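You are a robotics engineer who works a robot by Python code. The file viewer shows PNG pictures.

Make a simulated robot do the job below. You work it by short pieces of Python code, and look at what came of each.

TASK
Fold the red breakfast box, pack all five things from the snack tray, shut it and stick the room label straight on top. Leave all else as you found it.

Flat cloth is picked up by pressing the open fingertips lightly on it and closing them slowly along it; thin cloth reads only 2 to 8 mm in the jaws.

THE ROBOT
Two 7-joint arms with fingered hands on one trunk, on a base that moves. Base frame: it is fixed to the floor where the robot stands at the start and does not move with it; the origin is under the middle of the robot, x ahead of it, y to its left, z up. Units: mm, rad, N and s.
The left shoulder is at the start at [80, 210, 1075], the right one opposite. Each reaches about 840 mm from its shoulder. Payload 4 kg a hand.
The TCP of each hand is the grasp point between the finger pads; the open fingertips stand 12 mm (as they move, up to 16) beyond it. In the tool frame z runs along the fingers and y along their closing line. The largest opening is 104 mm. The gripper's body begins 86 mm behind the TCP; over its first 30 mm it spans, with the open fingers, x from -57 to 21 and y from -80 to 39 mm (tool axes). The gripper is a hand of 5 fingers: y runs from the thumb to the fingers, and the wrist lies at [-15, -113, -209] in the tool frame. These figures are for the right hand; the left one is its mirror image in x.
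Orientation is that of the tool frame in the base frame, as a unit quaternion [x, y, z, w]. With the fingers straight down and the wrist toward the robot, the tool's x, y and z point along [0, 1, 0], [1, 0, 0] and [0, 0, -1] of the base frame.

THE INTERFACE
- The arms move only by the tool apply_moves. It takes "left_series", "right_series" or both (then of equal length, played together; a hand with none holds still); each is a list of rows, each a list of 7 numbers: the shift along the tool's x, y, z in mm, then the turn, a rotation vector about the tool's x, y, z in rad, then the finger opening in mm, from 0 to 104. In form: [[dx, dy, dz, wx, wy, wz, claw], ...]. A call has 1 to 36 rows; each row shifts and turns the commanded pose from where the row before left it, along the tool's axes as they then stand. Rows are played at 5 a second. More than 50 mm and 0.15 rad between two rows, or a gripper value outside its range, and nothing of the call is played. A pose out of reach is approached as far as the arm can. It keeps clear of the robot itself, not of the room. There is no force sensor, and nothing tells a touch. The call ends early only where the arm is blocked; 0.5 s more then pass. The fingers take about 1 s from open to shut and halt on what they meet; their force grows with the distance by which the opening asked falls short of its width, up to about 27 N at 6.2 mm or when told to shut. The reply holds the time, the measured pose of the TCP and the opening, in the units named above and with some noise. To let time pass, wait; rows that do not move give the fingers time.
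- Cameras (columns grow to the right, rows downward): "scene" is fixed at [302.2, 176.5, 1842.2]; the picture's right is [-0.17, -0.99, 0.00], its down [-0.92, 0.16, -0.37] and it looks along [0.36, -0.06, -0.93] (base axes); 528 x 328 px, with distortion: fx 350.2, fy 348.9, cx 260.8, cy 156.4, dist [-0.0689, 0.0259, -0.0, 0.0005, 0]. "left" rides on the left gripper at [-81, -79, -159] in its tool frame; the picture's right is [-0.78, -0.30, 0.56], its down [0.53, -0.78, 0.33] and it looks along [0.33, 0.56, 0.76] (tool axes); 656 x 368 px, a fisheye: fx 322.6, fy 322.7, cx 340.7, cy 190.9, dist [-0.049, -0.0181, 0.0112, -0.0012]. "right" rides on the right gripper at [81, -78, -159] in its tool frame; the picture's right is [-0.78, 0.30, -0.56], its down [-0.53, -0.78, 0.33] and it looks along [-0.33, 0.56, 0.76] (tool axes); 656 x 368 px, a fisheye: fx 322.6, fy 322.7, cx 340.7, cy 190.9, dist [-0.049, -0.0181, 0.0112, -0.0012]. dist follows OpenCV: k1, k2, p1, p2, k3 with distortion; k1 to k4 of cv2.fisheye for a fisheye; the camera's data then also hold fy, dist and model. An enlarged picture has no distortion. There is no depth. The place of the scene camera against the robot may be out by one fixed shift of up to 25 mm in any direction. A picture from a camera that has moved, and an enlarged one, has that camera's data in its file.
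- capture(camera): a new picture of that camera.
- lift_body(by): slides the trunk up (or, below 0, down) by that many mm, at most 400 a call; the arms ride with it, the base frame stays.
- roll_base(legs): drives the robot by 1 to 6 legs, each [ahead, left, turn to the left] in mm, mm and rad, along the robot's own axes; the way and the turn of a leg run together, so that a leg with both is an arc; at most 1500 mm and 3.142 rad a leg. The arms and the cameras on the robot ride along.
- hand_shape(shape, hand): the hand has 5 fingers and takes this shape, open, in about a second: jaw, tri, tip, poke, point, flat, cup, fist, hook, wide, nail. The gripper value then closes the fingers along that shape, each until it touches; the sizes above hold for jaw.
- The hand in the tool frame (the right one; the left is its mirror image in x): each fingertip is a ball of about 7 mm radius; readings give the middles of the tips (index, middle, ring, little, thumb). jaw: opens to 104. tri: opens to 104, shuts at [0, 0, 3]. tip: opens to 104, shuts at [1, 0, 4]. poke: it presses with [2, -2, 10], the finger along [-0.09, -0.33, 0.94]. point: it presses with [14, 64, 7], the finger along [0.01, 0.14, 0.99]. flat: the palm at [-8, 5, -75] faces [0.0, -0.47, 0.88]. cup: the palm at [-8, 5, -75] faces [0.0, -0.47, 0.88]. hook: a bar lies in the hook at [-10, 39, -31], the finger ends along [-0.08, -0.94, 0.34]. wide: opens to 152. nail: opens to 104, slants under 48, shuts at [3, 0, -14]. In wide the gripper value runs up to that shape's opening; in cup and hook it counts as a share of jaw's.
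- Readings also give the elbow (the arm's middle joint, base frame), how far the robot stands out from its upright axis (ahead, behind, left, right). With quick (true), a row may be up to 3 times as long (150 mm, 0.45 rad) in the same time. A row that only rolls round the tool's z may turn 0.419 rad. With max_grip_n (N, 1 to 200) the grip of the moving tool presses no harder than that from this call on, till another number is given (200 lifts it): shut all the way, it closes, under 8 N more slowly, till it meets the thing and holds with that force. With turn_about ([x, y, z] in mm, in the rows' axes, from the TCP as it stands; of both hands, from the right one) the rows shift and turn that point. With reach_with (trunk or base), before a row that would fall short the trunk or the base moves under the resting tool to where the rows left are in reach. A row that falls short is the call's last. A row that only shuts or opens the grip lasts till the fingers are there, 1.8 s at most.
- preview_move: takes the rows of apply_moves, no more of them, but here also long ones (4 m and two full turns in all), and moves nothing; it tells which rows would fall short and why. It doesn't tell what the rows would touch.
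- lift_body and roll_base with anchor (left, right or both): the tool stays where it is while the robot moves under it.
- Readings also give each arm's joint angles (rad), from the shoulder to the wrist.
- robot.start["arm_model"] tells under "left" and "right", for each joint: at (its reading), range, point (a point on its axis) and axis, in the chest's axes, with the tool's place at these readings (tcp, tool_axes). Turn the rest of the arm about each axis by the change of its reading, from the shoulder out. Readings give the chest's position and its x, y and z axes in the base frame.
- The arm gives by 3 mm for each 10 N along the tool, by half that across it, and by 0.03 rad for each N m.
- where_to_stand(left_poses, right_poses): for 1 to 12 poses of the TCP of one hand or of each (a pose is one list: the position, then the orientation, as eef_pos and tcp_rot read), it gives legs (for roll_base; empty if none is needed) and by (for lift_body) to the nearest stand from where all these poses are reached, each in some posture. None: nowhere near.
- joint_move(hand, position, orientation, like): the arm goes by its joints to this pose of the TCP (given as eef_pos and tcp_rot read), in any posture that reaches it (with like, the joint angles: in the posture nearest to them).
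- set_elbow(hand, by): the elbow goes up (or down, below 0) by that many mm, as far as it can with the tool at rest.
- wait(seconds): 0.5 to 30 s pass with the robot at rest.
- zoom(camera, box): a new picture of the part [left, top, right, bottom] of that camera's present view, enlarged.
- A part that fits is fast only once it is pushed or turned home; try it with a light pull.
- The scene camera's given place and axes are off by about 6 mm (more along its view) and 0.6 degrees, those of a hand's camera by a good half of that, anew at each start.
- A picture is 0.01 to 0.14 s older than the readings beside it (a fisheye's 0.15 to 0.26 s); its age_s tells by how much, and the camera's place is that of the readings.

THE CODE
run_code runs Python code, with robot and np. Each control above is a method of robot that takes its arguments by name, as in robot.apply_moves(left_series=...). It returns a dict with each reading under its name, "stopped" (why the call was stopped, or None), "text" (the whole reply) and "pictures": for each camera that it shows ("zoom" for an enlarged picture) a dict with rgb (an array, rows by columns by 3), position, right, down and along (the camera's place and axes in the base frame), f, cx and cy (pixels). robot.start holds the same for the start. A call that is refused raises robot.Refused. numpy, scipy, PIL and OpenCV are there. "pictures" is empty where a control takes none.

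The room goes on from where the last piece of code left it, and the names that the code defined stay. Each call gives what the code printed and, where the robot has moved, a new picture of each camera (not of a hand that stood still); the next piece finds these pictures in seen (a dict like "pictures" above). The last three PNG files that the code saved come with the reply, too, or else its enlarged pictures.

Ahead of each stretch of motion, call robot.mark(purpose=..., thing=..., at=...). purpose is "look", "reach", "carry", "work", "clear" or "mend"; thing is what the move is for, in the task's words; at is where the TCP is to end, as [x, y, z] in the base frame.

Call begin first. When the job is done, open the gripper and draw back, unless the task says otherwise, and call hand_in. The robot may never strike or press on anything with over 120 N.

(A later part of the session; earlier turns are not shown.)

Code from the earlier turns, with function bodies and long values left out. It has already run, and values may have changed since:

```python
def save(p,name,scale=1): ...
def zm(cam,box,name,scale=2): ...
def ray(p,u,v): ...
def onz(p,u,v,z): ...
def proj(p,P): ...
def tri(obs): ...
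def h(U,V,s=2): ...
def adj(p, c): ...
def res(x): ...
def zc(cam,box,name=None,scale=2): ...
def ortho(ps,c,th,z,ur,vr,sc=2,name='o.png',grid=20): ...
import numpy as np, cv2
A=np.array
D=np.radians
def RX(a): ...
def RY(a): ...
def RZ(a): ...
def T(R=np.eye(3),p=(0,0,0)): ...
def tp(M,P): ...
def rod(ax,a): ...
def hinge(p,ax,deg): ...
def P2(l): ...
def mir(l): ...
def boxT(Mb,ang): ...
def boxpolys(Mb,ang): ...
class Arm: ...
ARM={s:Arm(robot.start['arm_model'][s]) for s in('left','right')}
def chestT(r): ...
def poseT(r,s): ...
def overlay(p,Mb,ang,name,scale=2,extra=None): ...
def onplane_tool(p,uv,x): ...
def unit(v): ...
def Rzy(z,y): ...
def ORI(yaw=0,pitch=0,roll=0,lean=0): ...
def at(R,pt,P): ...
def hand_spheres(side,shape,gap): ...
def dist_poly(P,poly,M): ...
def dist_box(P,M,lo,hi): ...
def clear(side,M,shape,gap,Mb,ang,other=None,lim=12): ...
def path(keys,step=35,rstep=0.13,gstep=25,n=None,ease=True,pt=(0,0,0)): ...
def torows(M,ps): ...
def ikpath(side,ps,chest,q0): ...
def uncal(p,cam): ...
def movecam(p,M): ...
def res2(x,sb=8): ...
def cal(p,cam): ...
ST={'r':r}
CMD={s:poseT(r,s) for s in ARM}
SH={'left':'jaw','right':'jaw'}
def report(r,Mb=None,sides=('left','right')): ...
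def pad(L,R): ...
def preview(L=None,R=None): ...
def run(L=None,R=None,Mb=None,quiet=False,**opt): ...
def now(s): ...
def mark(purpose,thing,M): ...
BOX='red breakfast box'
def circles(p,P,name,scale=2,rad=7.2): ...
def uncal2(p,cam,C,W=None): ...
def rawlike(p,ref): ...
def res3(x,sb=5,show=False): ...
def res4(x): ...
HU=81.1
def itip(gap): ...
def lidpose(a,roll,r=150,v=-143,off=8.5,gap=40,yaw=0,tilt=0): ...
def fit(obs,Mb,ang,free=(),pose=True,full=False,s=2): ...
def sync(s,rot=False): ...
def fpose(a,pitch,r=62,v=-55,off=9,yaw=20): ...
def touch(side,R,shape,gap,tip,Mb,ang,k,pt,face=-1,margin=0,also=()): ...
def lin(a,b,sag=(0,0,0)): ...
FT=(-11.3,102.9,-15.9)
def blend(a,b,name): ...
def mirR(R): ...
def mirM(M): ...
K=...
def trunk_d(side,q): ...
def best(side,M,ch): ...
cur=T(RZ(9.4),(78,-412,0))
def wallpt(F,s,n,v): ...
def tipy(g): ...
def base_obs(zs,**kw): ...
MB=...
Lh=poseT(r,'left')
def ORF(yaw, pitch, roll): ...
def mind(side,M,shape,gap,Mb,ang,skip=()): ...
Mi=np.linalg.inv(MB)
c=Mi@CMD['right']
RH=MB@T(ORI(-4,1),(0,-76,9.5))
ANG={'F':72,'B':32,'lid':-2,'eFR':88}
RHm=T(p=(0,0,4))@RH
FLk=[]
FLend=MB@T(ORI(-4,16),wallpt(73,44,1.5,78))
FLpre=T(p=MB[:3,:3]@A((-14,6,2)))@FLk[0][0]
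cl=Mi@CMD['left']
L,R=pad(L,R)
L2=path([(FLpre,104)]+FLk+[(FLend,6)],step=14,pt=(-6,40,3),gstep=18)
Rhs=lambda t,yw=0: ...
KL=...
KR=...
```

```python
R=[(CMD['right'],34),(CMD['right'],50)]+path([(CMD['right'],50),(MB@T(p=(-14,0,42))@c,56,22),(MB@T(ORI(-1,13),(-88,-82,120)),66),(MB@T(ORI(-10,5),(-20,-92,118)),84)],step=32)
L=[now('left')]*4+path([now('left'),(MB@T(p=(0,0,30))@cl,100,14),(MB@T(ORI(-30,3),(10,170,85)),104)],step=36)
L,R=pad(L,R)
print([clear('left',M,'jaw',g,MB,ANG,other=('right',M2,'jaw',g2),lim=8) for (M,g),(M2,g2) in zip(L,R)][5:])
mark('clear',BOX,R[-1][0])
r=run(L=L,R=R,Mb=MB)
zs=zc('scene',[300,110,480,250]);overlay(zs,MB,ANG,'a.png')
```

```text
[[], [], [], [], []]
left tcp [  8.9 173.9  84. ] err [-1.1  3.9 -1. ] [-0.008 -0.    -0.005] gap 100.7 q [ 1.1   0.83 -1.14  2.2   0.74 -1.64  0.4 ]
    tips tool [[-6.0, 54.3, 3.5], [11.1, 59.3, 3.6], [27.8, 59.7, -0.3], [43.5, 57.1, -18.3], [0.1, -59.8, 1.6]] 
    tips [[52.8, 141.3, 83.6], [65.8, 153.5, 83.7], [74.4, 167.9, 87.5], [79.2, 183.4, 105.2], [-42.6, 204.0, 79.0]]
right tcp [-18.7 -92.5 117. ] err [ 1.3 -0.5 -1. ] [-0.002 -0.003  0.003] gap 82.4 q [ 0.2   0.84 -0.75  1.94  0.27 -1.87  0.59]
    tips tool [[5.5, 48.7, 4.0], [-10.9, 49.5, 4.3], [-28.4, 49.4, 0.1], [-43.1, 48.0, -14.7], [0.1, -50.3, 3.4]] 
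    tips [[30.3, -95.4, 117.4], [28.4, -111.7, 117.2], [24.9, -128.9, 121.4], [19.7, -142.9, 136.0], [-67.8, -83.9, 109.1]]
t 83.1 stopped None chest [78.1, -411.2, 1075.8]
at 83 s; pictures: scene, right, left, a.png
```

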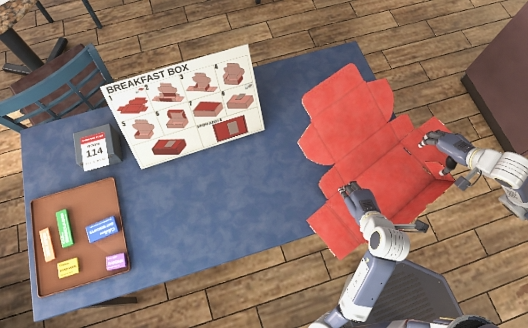

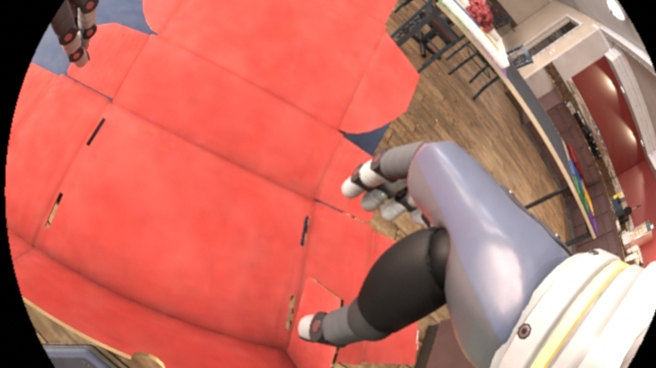

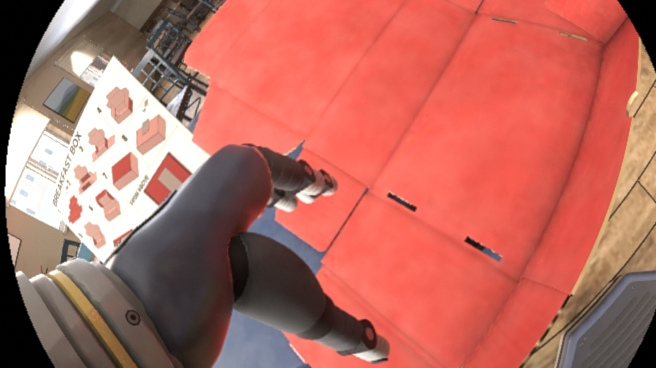

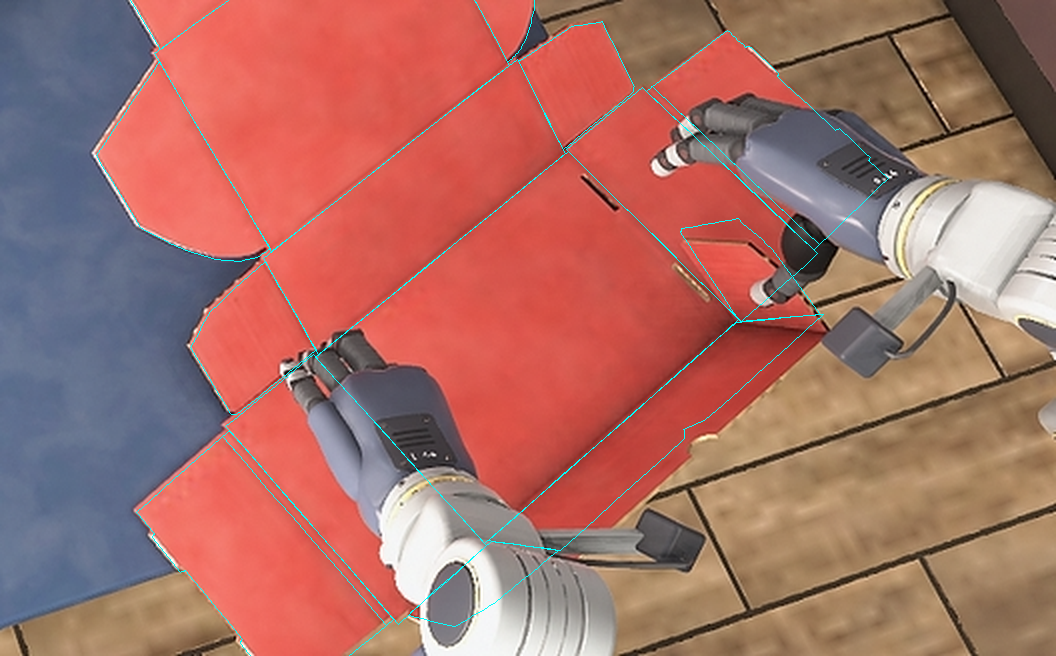

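```python
obs=base_obs(zs,iLf=(135,511),sRf=(600,193),sRn=(691,283),iRf=(729,30),dL1=(96,153),dL2=(140,226),eBL1=(189,346),eBR1=(602,21),eFR0=(685,239),eFR1=(749,244),FR=(826,332),nR=(717,436))
MB,ANG=fit(obs,MB,{**ANG,'F':62},free=('F','eFR','B','lid'))
Sd=MB@T(RZ(-4),(-490,20,-780));x,y,hd=r['robot x, y, heading'];dth=np.arctan2(Sd[1,0],Sd[0,0])-hd
d=RZ(-np.degrees(hd+dth/2))@(Sd[:3,3]-[x,y,0]);print(d,dth)
mark('reach',BOX,RH)
r=robot.roll_base(legs=[[float(d[0]),float(d[1]),float(dth)]]);ST['r']=r;print(r['stopped'],r['robot x, y, heading'])
sync('left',True);sync('right',True);report(r,MB)
zs=zc('scene',[300,110,480,250]);overlay(zs,MB,ANG,'a.png',extra=np.vstack([tp(poseT(r,s),r[s+'_fingertips']) for s in ARM]))
zb=zc('right',[30,20,420,368]);overlay(zb,MB,ANG,'b.png')
zl=zc('left',[300,20,640,368]);overlay(zl,MB,ANG,'c.png')
```

```text
fit [ 1.2  0.4 -0.2] {'F': np.float64(61.9), 'eFR': np.float64(96.2), 'B': np.float64(32.0), 'lid': np.float64(-2.2)}  res [0.1, -0.8, 0.5, 0.1, 0.3, 0.1, -0.9, -0.3, -0.1, 0.3, 0.2, 0.0, 0.0, -0.1, -0.0, 0.1, -1.1, 0.7, 0.4, -2.0, 4.8, 0.1, -1.2, 0.8]
[-9.75416804e-01 -9.74933186e+01  2.27373675e-13] 0.24992232457164074
None [104.9, -507.6, 0.423]
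left tcp [-41.6 197.1  85.2] err [0. 0. 0.] [0. 0. 0.] gap 100.7 q [ 1.09  0.83 -1.14  2.2   0.73 -1.64  0.41]
    tips tool [[-6.0, 54.3, 3.5], [11.1, 59.3, 3.6], [27.8, 59.7, -0.3], [43.5, 57.1, -18.3], [0.1, -59.8, 1.6]] 
    tips [[9.3, 176.9, 84.7], [18.6, 192.0, 84.8], [23.2, 208.1, 88.6], [23.9, 224.3, 106.3], [-99.1, 212.9, 80.3]]
right tcp [ -1.9 -67.4 117.5] err [0. 0. 0.] [0. 0. 0.] gap 82.4 q [ 0.2   0.84 -0.75  1.94  0.27 -1.87  0.59]
    tips tool [[5.5, 48.7, 4.0], [-10.9, 49.5, 4.3], [-28.4, 49.4, 0.1], [-43.1, 48.0, -14.7], [0.1, -50.3, 3.4]] 
    tips [[46.3, -57.7, 117.9], [48.5, -74.0, 117.7], [49.5, -91.5, 122.0], [48.0, -106.3, 136.7], [-51.6, -71.6, 109.6]]
t 84.5 stopped None chest [104.7, -502.5, 1075.1]
at 84 s; pictures: scene, right, left, a.png, b.png, c.png
```

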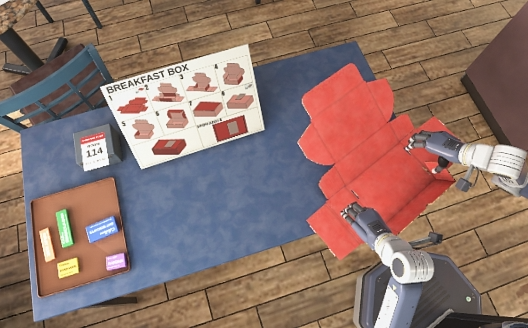

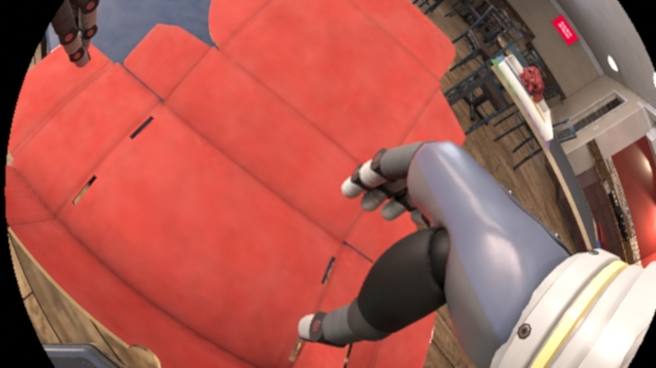

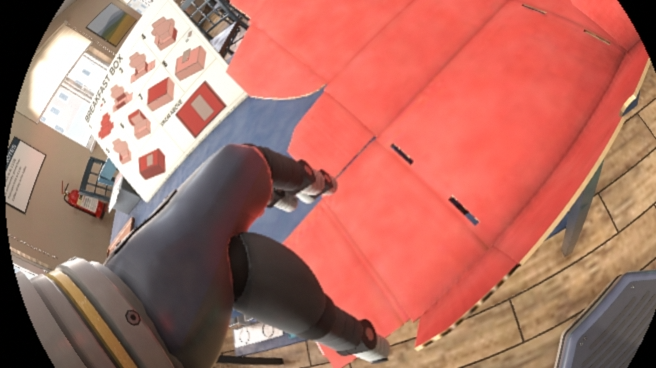

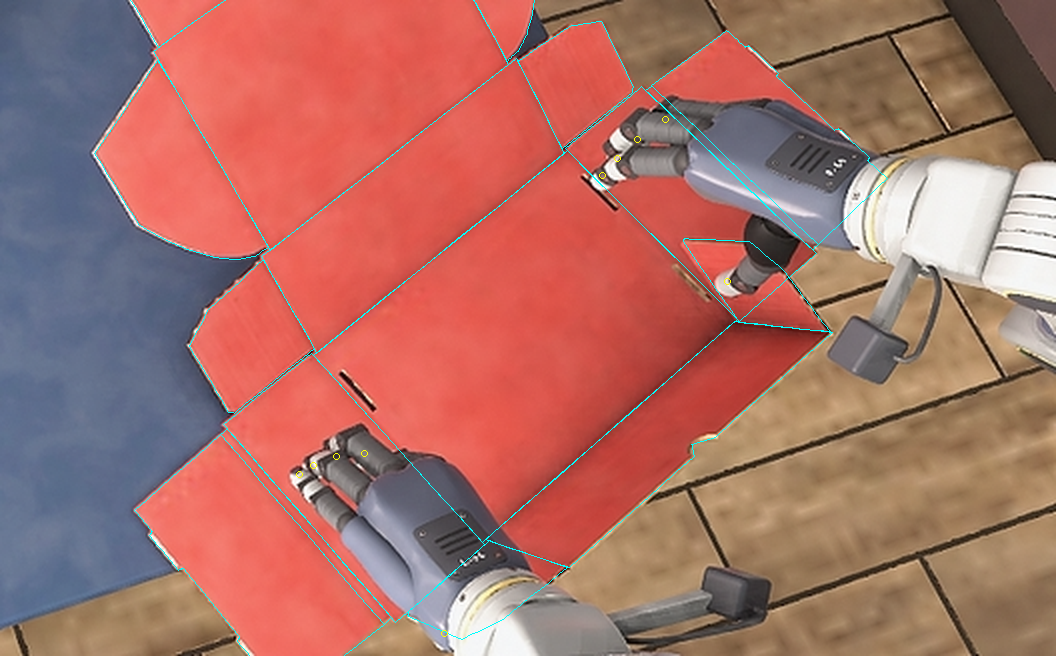

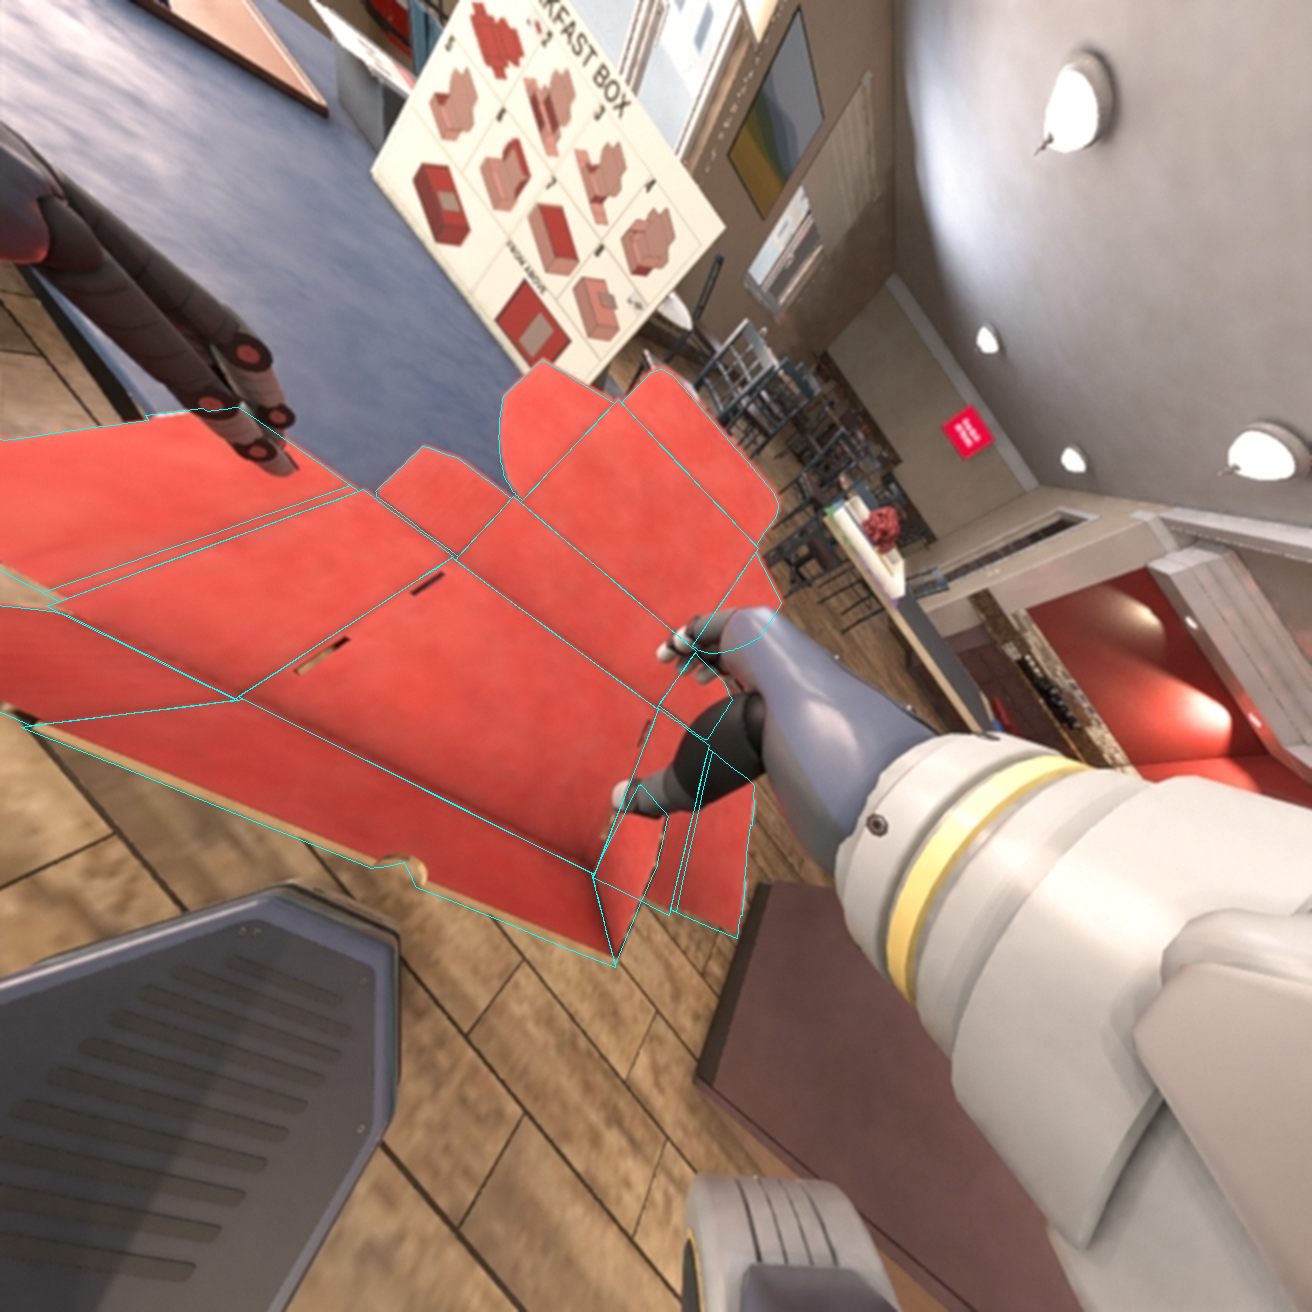

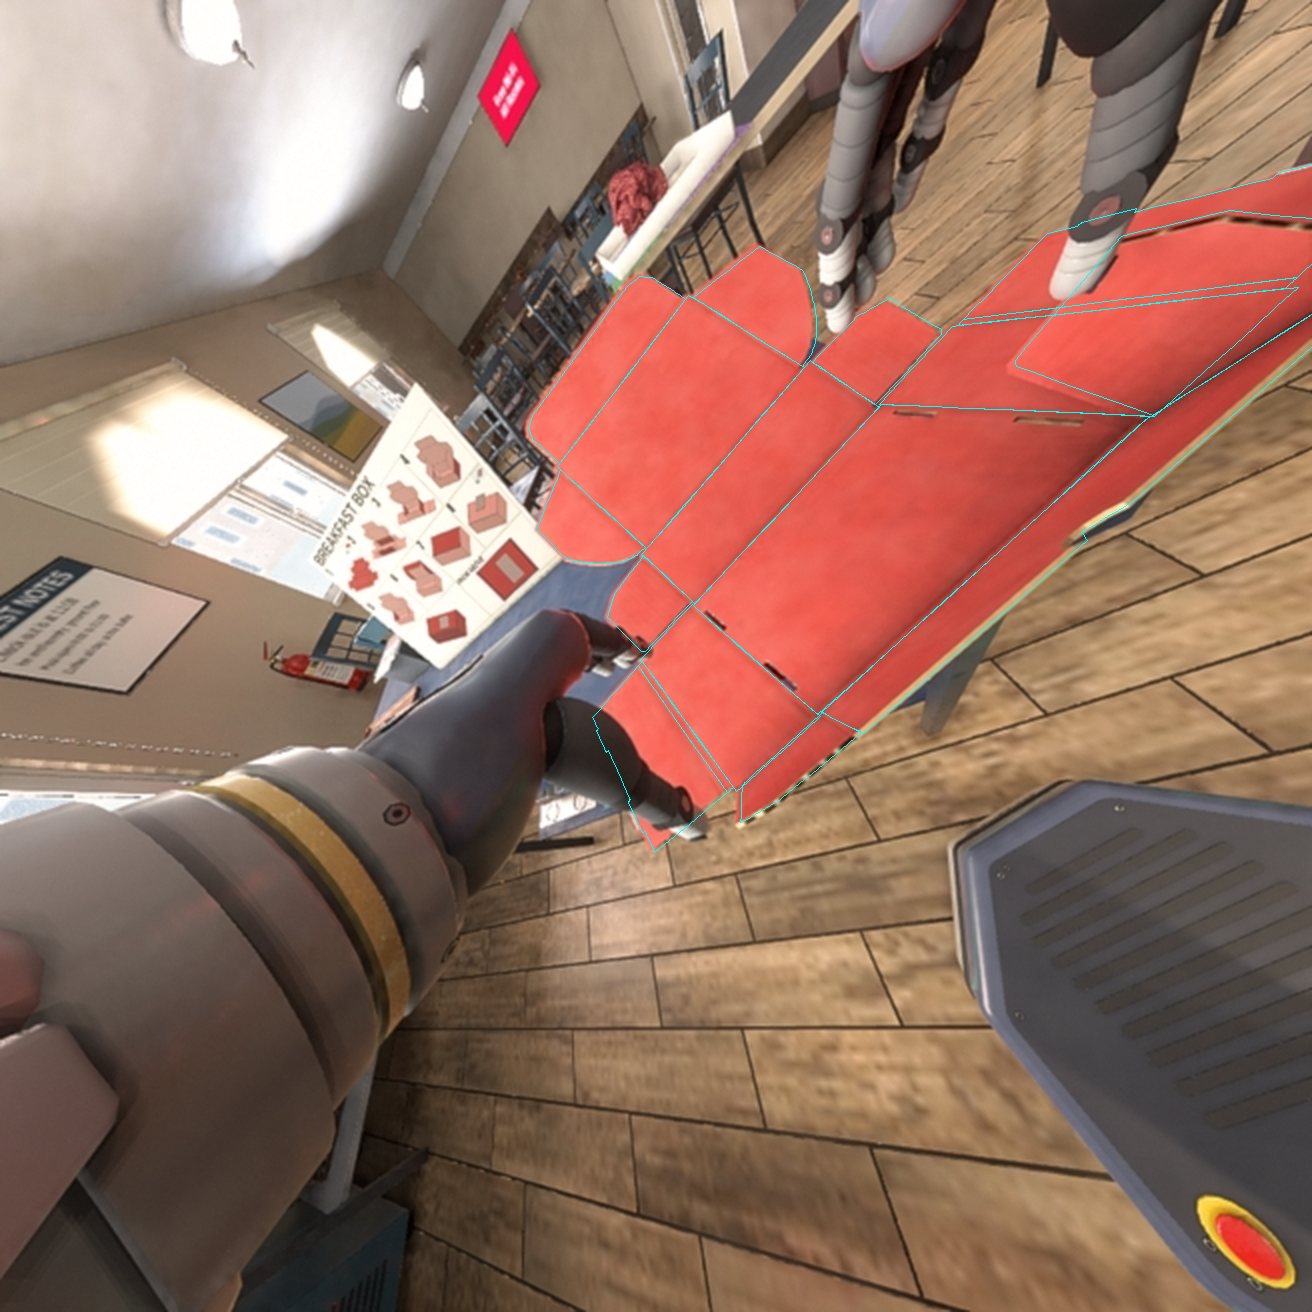

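```python
Mi=np.linalg.inv(MB)
RH=MB@T(ORI(-2,1),(0,-72,9.5));RHm=T(p=(0,0,4))@RH
def FLkeys():
    ks=[]
    for e,F,g,p,yw in [(-6,63,104,12,-38),(20,72,104,10,-36),(50,76,104,9,-30),(80,75,104,9,-22),(110,69,104,12,-14),(135,63,88,16,-8),(155,63,54,19,-4),(170,68,24,20,-2)]:
        a={**ANG,'F':F,'eFL':e};tip=(-6,tipy(g),3.5)
        if e<=110: M=touch('left',ORI(yw,p),'jaw',g,tip,MB,a,'eFL',(-HU-40,122.7+55))
        else: M=MB@at(ORI(yw,p),tip,wallpt(F,41,56*np.sin(D(e-9)),122.7+56*np.cos(D(e-9))))
        ks.append((M,g));print(e,tp(Mi@M,tip).round(),clear('left',M,'jaw',g,MB,a,other=('right',RHm,'jaw',88),lim=8))
    return ks,MB@T(ORI(0,20),wallpt(72,44,1.5,78))
FLk,FLend=FLkeys()
FLpre=T(p=MB[:3,:3]@A((-16,8,2)))@FLk[0][0]
L=path([now('left'),(MB@T(ORI(-32,6),(-110,275,62)),104),(T(p=MB[:3,:3]@A((4,30,8)))@FLpre,104),(FLpre,104)],step=32)
R=path([now('right'),(MB@T(ORI(0,2),(0,-72,60)),88),(MB@T(ORI(-2,1),(0,-72,24)),88,22),(RH,88,7)],step=26)
L,R=pad(L,R)
print([clear('left',M,'jaw',g,MB,ANG,other=('right',M2,'jaw',g2),lim=8) for (M,g),(M2,g2) in zip(L,R)])
print([clear('right',M,'jaw',g,MB,ANG,lim=8) for (M,g) in R])
L2=path([(FLpre,104)]+FLk+[(FLend,6)],step=14,pt=(-6,40,3),gstep=16)
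preview(L=L+L2,R=R)
```

```text
-6 [-137.  174.   18.] [('eFL', 'r1', -0.1)]
20 [-96. 182.  39.] [('eFL', 'm1', -0.0)]
50 [-55. 165.  49.] [('eFL', 'm1', -0.1)]
80 [-40. 141.  54.] [('eFL', 'itip', -0.0)]
110 [-44. 112.  58.] [('eFL', 'i1', -0.0)]
135 [-59.  90.  59.] [('eFL', 'i1', -1.9)]
155 [-72.  76.  52.] [('eFL', 'itip', 0.4)]
170 [-80.  70.  46.] [('eFL', 'itip', 0.2)]
[[], [], [], [], [], [], [], [], []]
[[], [], [], [], [('base', 'ttip', 4.5), ('table', 'ttip', 7.5)], [('base', 'ttip', -2.7), ('eFR', 'palm', 6.6), ('table', 'ttip', 0.3)], [('base', 'ttip', -3.8), ('eFR', 'palm', 5.6), ('table', 'ttip', -0.8)], [('base', 'ttip', -3.8), ('eFR', 'palm', 5.6), ('table', 'ttip', -0.8)], [('base', 'ttip', -3.8), ('eFR', 'palm', 5.6), ('table', 'ttip', -0.8)]]
30 rows: left hand would fall short: row 7, 8 (row 7: joint 1, 6 at its end (1 is at the shoulder); short by 24.0 mm and 0.035 rad; another posture of the arm reaches the last pose; with reach_with the robot looks for a place from which the rows are in reach)
left fingertips at the last pose, as now bent (base frame): [[477.0, -252.0, 837.0], [473.0, -235.0, 839.0], [465.0, -221.0, 843.0], [449.0, -211.0, 860.0], [378.0, -297.0, 800.0]]
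right fingertips at the last pose, as now bent (base frame): [[621.0, -333.0, 786.0], [628.0, -348.0, 786.0], [636.0, -364.0, 790.0], [642.0, -377.0, 805.0], [534.0, -381.0, 786.0]]
at 84 s; pictures: scene
```

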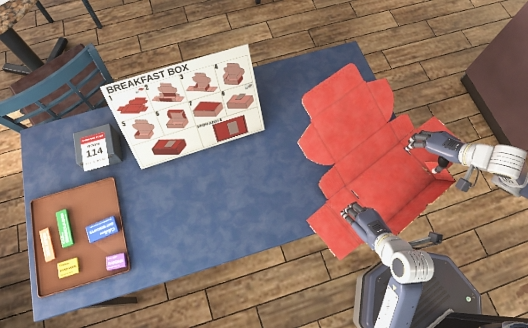

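```python
RH=MB@T(ORI(0,1),(0,-64,9.5));RHm=T(p=(0,0,4))@RH
tip=(-6,58,3.5)
for yw,p in((-50,16),(-55,22),(-45,22),(-60,12)):
    K0=touch('left',ORI(yw,p),'jaw',104,tip,MB,{**ANG,'eFL':-6},'eFL',(-HU-46,122.7+55))
    FLpre=T(p=MB[:3,:3]@A((-8,10,0)))@K0
    L=path([now('left'),(MB@T(ORI(yw+12,p*.6),(-105,272,55)),104),(T(p=MB[:3,:3]@A((10,32,6)))@FLpre,104),(FLpre,104)],step=32)
    R=path([now('right'),(MB@T(ORI(2,2),(0,-64,60)),88),(MB@T(ORI(0,1),(0,-64,24)),88,22),(RH,88,7)],step=26)
    L,R=pad(L,R)
    print(yw,p,sum([clear('left',M,'jaw',g,MB,ANG,other=('right',M2,'jaw',g2),lim=6) for (M,g),(M2,g2) in zip(L,R)],[]))
    L2=path([(FLpre,104),(K0,104)]+FLk[1:]+[(FLend,6)],step=14,pt=(-6,40,3),gstep=16)
    kw=dict(left_series=torows(CMD['left'],(L+L2)[:36]));t=robot.preview_move(**kw)['text'];print(len(L+L2),t[:150])
    if 'every row' in t: break
```

```text
-50 16 []
29 left hand would fall short: row 6, 7, 8 (row 6: joint 1, 6 at its end (1 is at the shoulder); short by 10.0 mm and 0.035 rad; another posture of the a
-55 22 []
30 left hand would fall short: row 7, 8, 9 (row 7: joint 1, 6 at its end (1 is at the shoulder); short by 10.0 mm and 0.035 rad; another posture of the a
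-45 22 []
28 every row is in reach
left fingertips at the last pose, as now bent (base frame): [[477.0, -252.0, 837.0], [473.0, -235.0, 839.0], [465.0, -221.0, 843
at 84 s; pictures: scene
```

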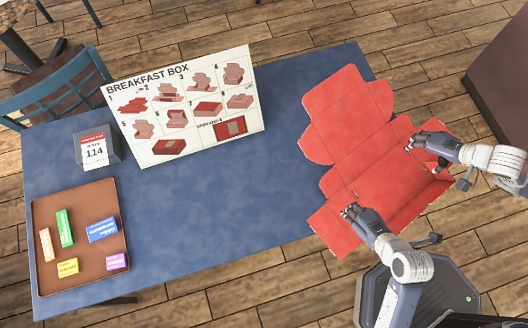

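```python
mark('reach',BOX,FLpre)
r=run(L=L,R=R,Mb=MB)
zs=zc('scene',[300,130,480,280]);overlay(zs,MB,ANG,'a.png',extra=np.vstack([tp(poseT(r,s),r[s+'_fingertips']) for s in ARM]))
```

```text
left tcp [-183.7  226.1    2.2] err [-0.7 -0.6 -1.4] [-0.002 -0.001 -0.006] gap 100.7 q [ 0.23 -0.34  0.68  2.25  1.28 -1.73 -1.2 ]
    tips tool [[-6.0, 54.3, 3.5], [11.1, 59.3, 3.6], [27.8, 59.7, -0.3], [43.5, 57.1, -18.3], [0.1, -59.8, 1.6]] 
    tips [[-151.6, 185.2, 19.4], [-136.2, 193.9, 21.2], [-125.1, 206.4, 24.9], [-120.4, 224.0, 40.6], [-222.1, 265.1, -21.8]]
right tcp [ -0.6 -64.1  13.8] err [-0.6 -0.1  4.3] [ 0.005 -0.003  0.001] gap 86.7 q [ 0.24  0.58 -0.87  1.83  0.08 -1.65  0.63]
    tips tool [[6.0, 52.0, 4.4], [-10.3, 50.4, 4.5], [-27.8, 51.0, -1.1], [-41.6, 50.1, -15.0], [0.0, -52.7, 3.3]] 
    tips [[51.5, -58.1, 10.5], [49.9, -74.4, 10.3], [50.4, -91.9, 15.8], [49.3, -105.8, 29.6], [-53.2, -64.2, 9.4]]
t 89.5 stopped None chest [104.5, -504.4, 1075.6]
at 90 s; pictures: scene, right, left, a.png
```

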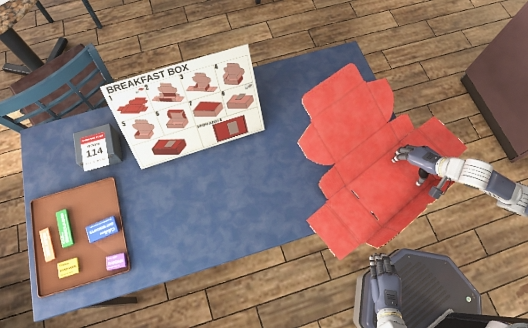

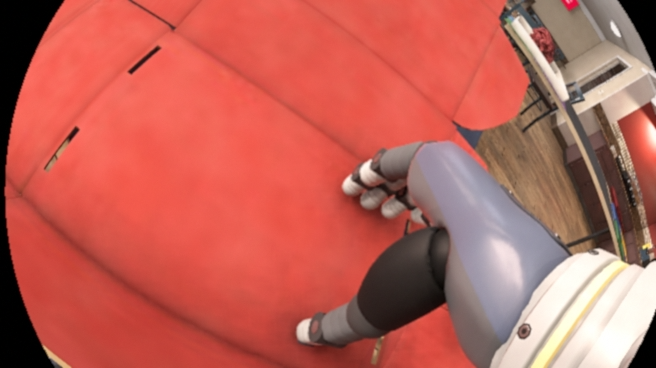

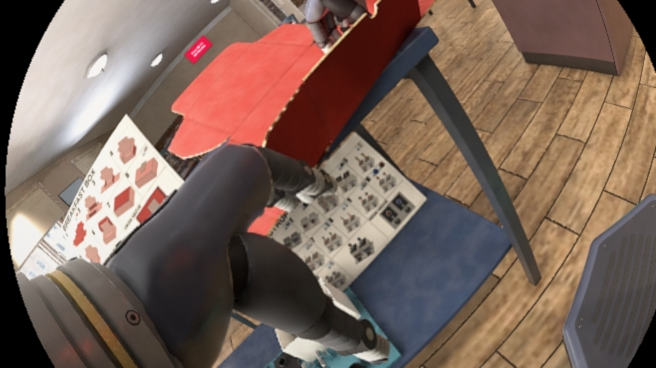

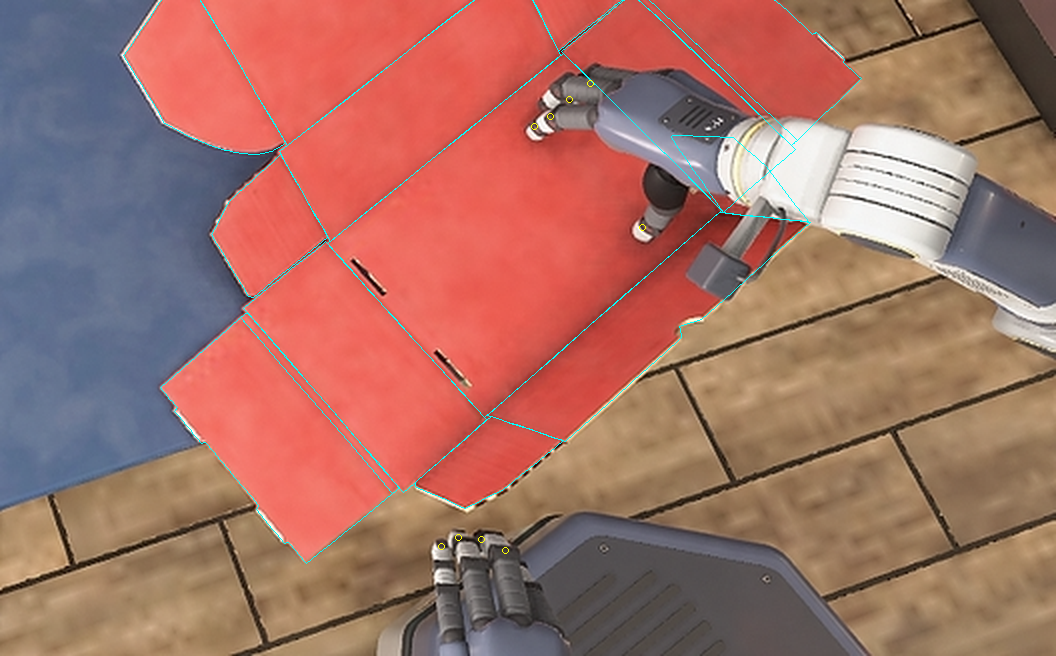

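```python
L2=path([now('left'),(K0,104)]+FLk[1:]+[(FLend,6)],step=13,pt=(-6,40,3),gstep=15)
print([clear('left',M,'jaw',g,None,ANG,other=('right',poseT(r,'right'),'jaw',88),lim=0) for M,g in L2[-6:]])
mark('work',BOX,FLend)
r=run(L=L2+[(FLend,0)],Mb=MB)
A2={**ANG,'F':72,'eFL':170}
zs=zc('scene',[320,170,430,260]);overlay(zs,MB,A2,'a.png')
zb=zc('right',[0,60,250,368]);overlay(zb,MB,A2,'b.png')
```

```text
[[], [], [], [], [], []]
left tcp [-93.5  77.1  43. ] err [-0.3 -0.9 -0.8] [ 0.002 -0.005  0.001] gap 19.6 q [-0.6  -0.08 -0.16  2.32 -0.67 -1.45  0.6 ]
    tips tool [[-6.0, 16.4, 4.2], [10.5, 15.7, 2.4], [27.2, 15.5, -0.4], [42.9, 17.0, -11.1], [-2.3, -3.3, -0.8]] 
    tips [[-76.7, 71.2, 44.7], [-78.0, 87.6, 46.2], [-79.1, 104.3, 48.8], [-81.5, 120.0, 59.4], [-96.9, 74.8, 42.6]]
t 95.0 stopped None chest [105.0, -504.4, 1075.7]
at 95 s; pictures: scene, left, a.png, b.png
```

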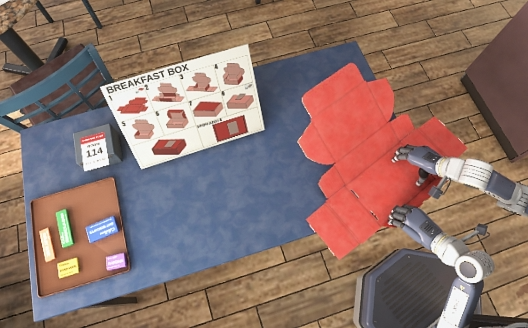

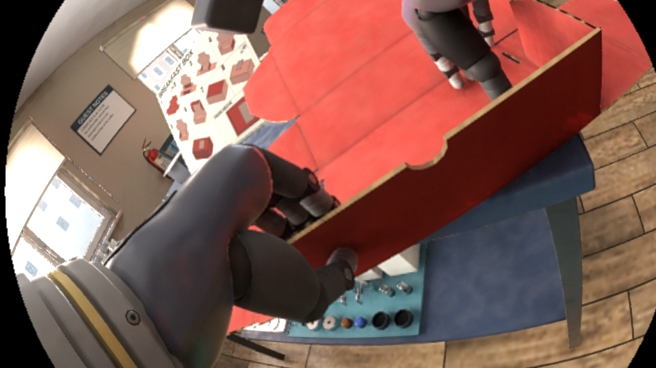

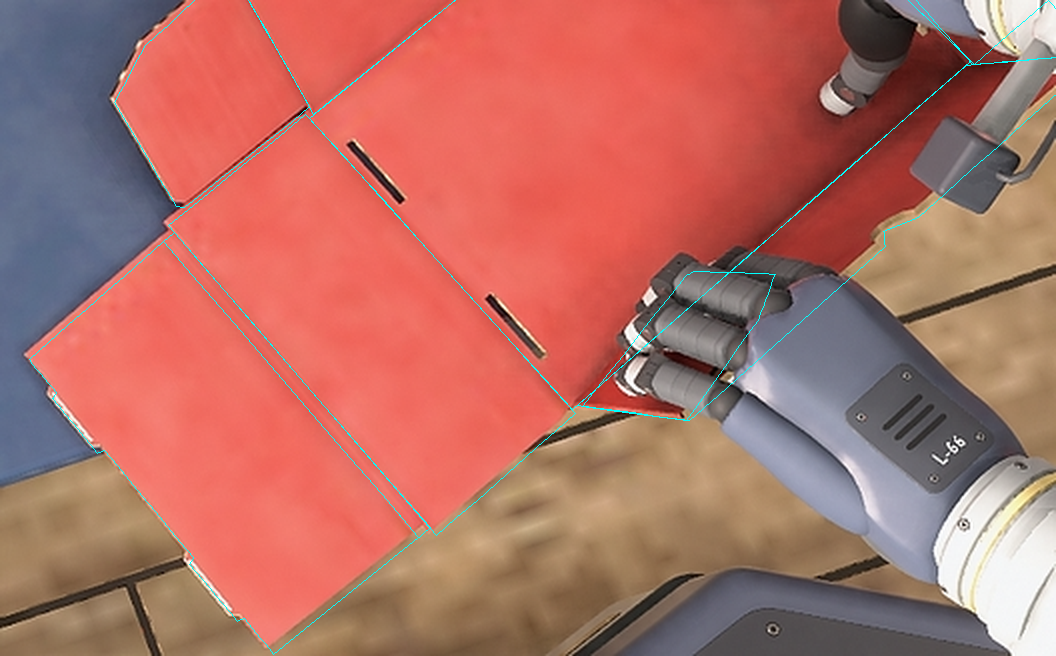

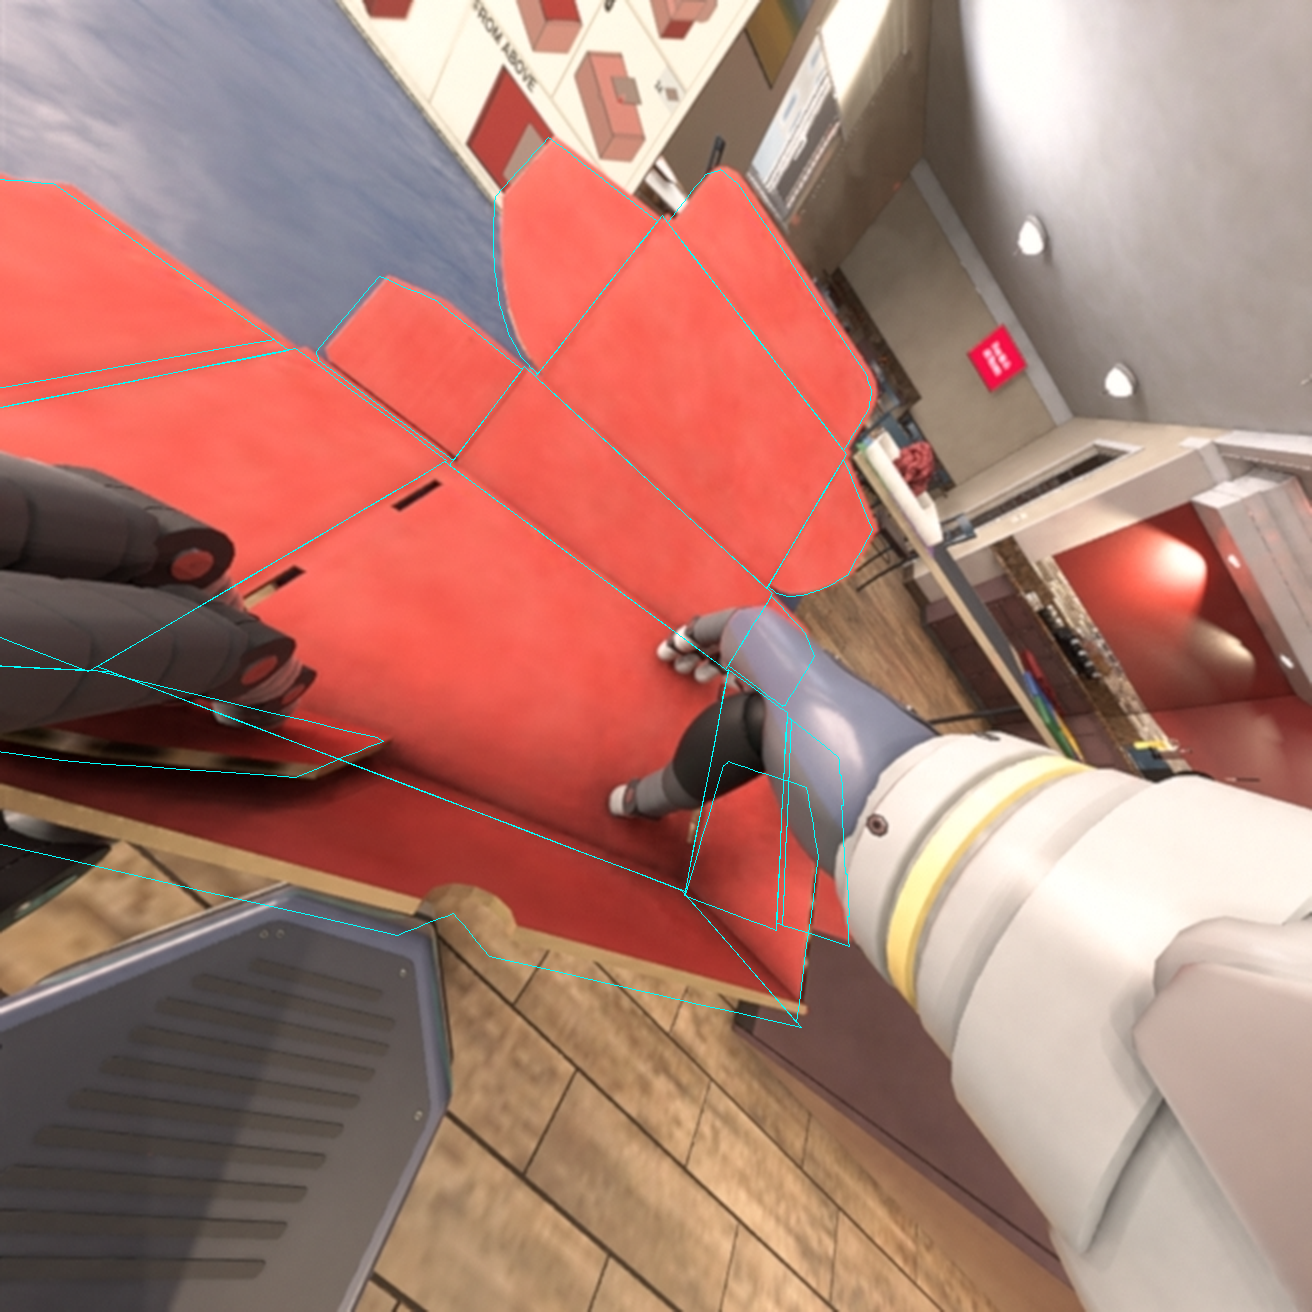

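```python
ANG.update(eFL=95,F=64)
c=Mi@CMD['left']
def LF(yaw,pitch,roll): return mirR(ORF(yaw,pitch,roll))
FTL=(11.3,102.9,-15.9)
Lup=MB@at(LF(72,12,8),FTL,(105,235,150))
L=[(MB@T(p=(6,0,2))@c,26),(MB@T(p=(12,0,4))@c,46)]
L+=path([L[-1],(MB@T(p=(0,0,44))@c,54,22),(MB@T(ORI(-6,16),(-86,92,122)),66),(MB@T(ORI(-35,12),(-30,200,125)),90),(Lup,104)],step=38)
print([clear('left',M,'jaw',g,MB,ANG,other=('right',poseT(r,'right'),'jaw',88),lim=6) for M,g in L][3:])
BK=[]
for e,B,p,ro,yw,s,d in [(0,31,18,10,80,62,60),(5,42,20,14,80,54,62),(30,48,20,16,80,46,62),(60,48,16,14,79,44,60),(90,44,10,10,78,44,58),(120,32,2,6,76,44,56),(150,15,-8,3,74,45,55),(172,1,-16,0,72,46,54)]:
    a={**ANG,'B':B,'eBL':e}
    M=touch('left',LF(yw,p,ro),'flat',104,FTL,MB,a,'eBL',(HU+s,122.7+d));BK.append((M,104))
    print(e,touch.part,tp(Mi@M,FTL).round(),clear('left',M,'flat',104,MB,a,other=('right',poseT(r,'right'),'jaw',88),lim=8))
Bpre=T(p=MB[:3,:3]@A((-4,40,2)))@BK[0][0]
La=path([(Lup,104),(T(p=MB[:3,:3]@A((-6,14,28)))@Bpre,104),(Bpre,104,20),(BK[0][0],104,16)],pt=FTL)
print([clear('left',M,'flat',g,MB,ANG,lim=6) for M,g in La])
Lb=path(BK,pt=FTL,step=30)
print(len(L),len(La),len(Lb));preview(L=L+La+Lb)
```

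```text
[[('F', 't2', 1.0), ('eFL', 'ltip', 0.8), ('other:cam', 'palm', 16.2)], [('other:cam', 'palm', 15.4)], [], [], [], [], [], [], [], [], [], [], []]
0 i2 [148. 183.  11.] [('eBL', 'i2', -0.1), ('iL', 'ttip', 5.3), ('table', 'itip', 3.4)]
5 i2 [134. 187.  23.] [('eBL', 'i2', -0.1)]
30 itip [101. 186.  46.] [('eBL', 'itip', -0.1)]
60 itip [ 76. 162.  65.] [('eBL', 'itip', -0.1)]
90 mtip [ 72. 131.  74.] [('eBL', 'mtip', -0.2)]
120 mtip [ 90. 102.  70.] [('eBL', 'mtip', -0.2)]
150 mtip [116.  79.  47.] [('eBL', 'mtip', -0.2)]
172 mtip [127.  70.  18.] [('B', 'mtip', 7.2), ('eBL', 'mtip', -0.2)]
[[], [], [], [], [], [('table', 'itip', 5.1)], [('iL', 'ttip', 5.8), ('table', 'itip', 4.0)], [('eBL', 'i2', 4.2), ('iL', 'ttip', 5.3), ('table', 'itip', 3.5)], [('eBL', 'i2', 0.5), ('iL', 'ttip', 5.3), ('table', 'itip', 3.4)]]
16 9 10
35 rows: every row is in reach
left fingertips at the last pose, as now bent (base frame): [[551.0, -126.0, 802.0], [563.0, -114.0, 804.0], [573.0, -102.0, 806.0], [588.0, -94.0, 817.0], [541.0, -111.0, 812.0]]
at 95 s; pictures: scene
```

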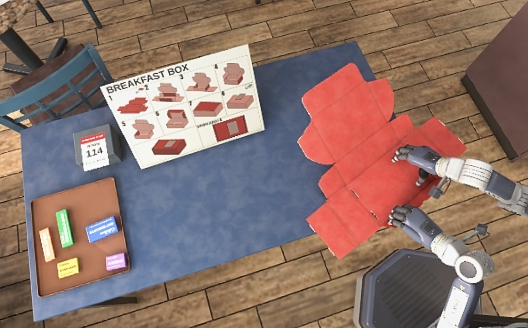

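```python
mark('reach',BOX,Bpre)
r=run(L=L,Mb=MB)
r=robot.hand_shape(shape='flat',hand='left');SH['left']='flat';ST['r']=r
sync('left')
B0=T(p=MB[:3,:3]@A((5,0,2.5)))@BK[0][0];Bpre=T(p=MB[:3,:3]@A((-4,36,1)))@B0
La=path([now('left'),(T(p=MB[:3,:3]@A((-8,8,30)))@Bpre,104),(Bpre,104,16)],pt=FTL)
r=run(L=La,Mb=MB)
zs=zc('scene',[270,130,420,250]);overlay(zs,MB,ANG,'a.png',extra=np.vstack([tp(poseT(r,s),r[s+'_fingertips']) for s in ARM]))
zl=zc('left',[250,20,640,368]);overlay(zl,MB,ANG,'c.png')
```

```text
left tcp [ 71.8 325.4 111.2] err [-1.4 -2.  -1. ] [ 0.001 -0.004 -0.003] gap 99.9 q [ 0.73  1.02 -0.25  1.13  1.19 -1.93 -1.33]
    tips tool [[-6.0, 58.8, 2.8], [10.6, 59.9, 4.0], [28.0, 59.6, 0.4], [43.3, 56.8, -19.3], [0.4, -59.2, 1.0]] 
    tips [[79.9, 267.4, 119.6], [96.3, 270.4, 120.9], [112.2, 275.7, 126.7], [122.7, 285.6, 147.3], [58.9, 381.7, 98.3]]
t 98.8 stopped None chest [104.9, -503.7, 1074.8]
left tcp [134.5 311.6 -30.6] err [1.1 1.  3. ] [ 0.002 -0.004  0.   ] gap 0.1 q [ 0.62  1.08 -0.34  0.44  1.25 -1.66 -1.93]
    tips tool [[-12.3, 97.3, -25.9], [11.1, 106.3, -20.1], [33.2, 98.2, -24.4], [54.3, 72.7, -33.8], [-40.1, 55.3, -46.6]] 
    tips [[124.3, 224.7, 20.7], [149.0, 217.5, 22.0], [169.1, 229.3, 27.4], [185.9, 258.9, 32.3], [89.9, 266.8, 22.7]]
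t 102.4 stopped None chest [104.6, -504.3, 1074.1]
at 102 s; pictures: scene, left, a.png, c.png
```

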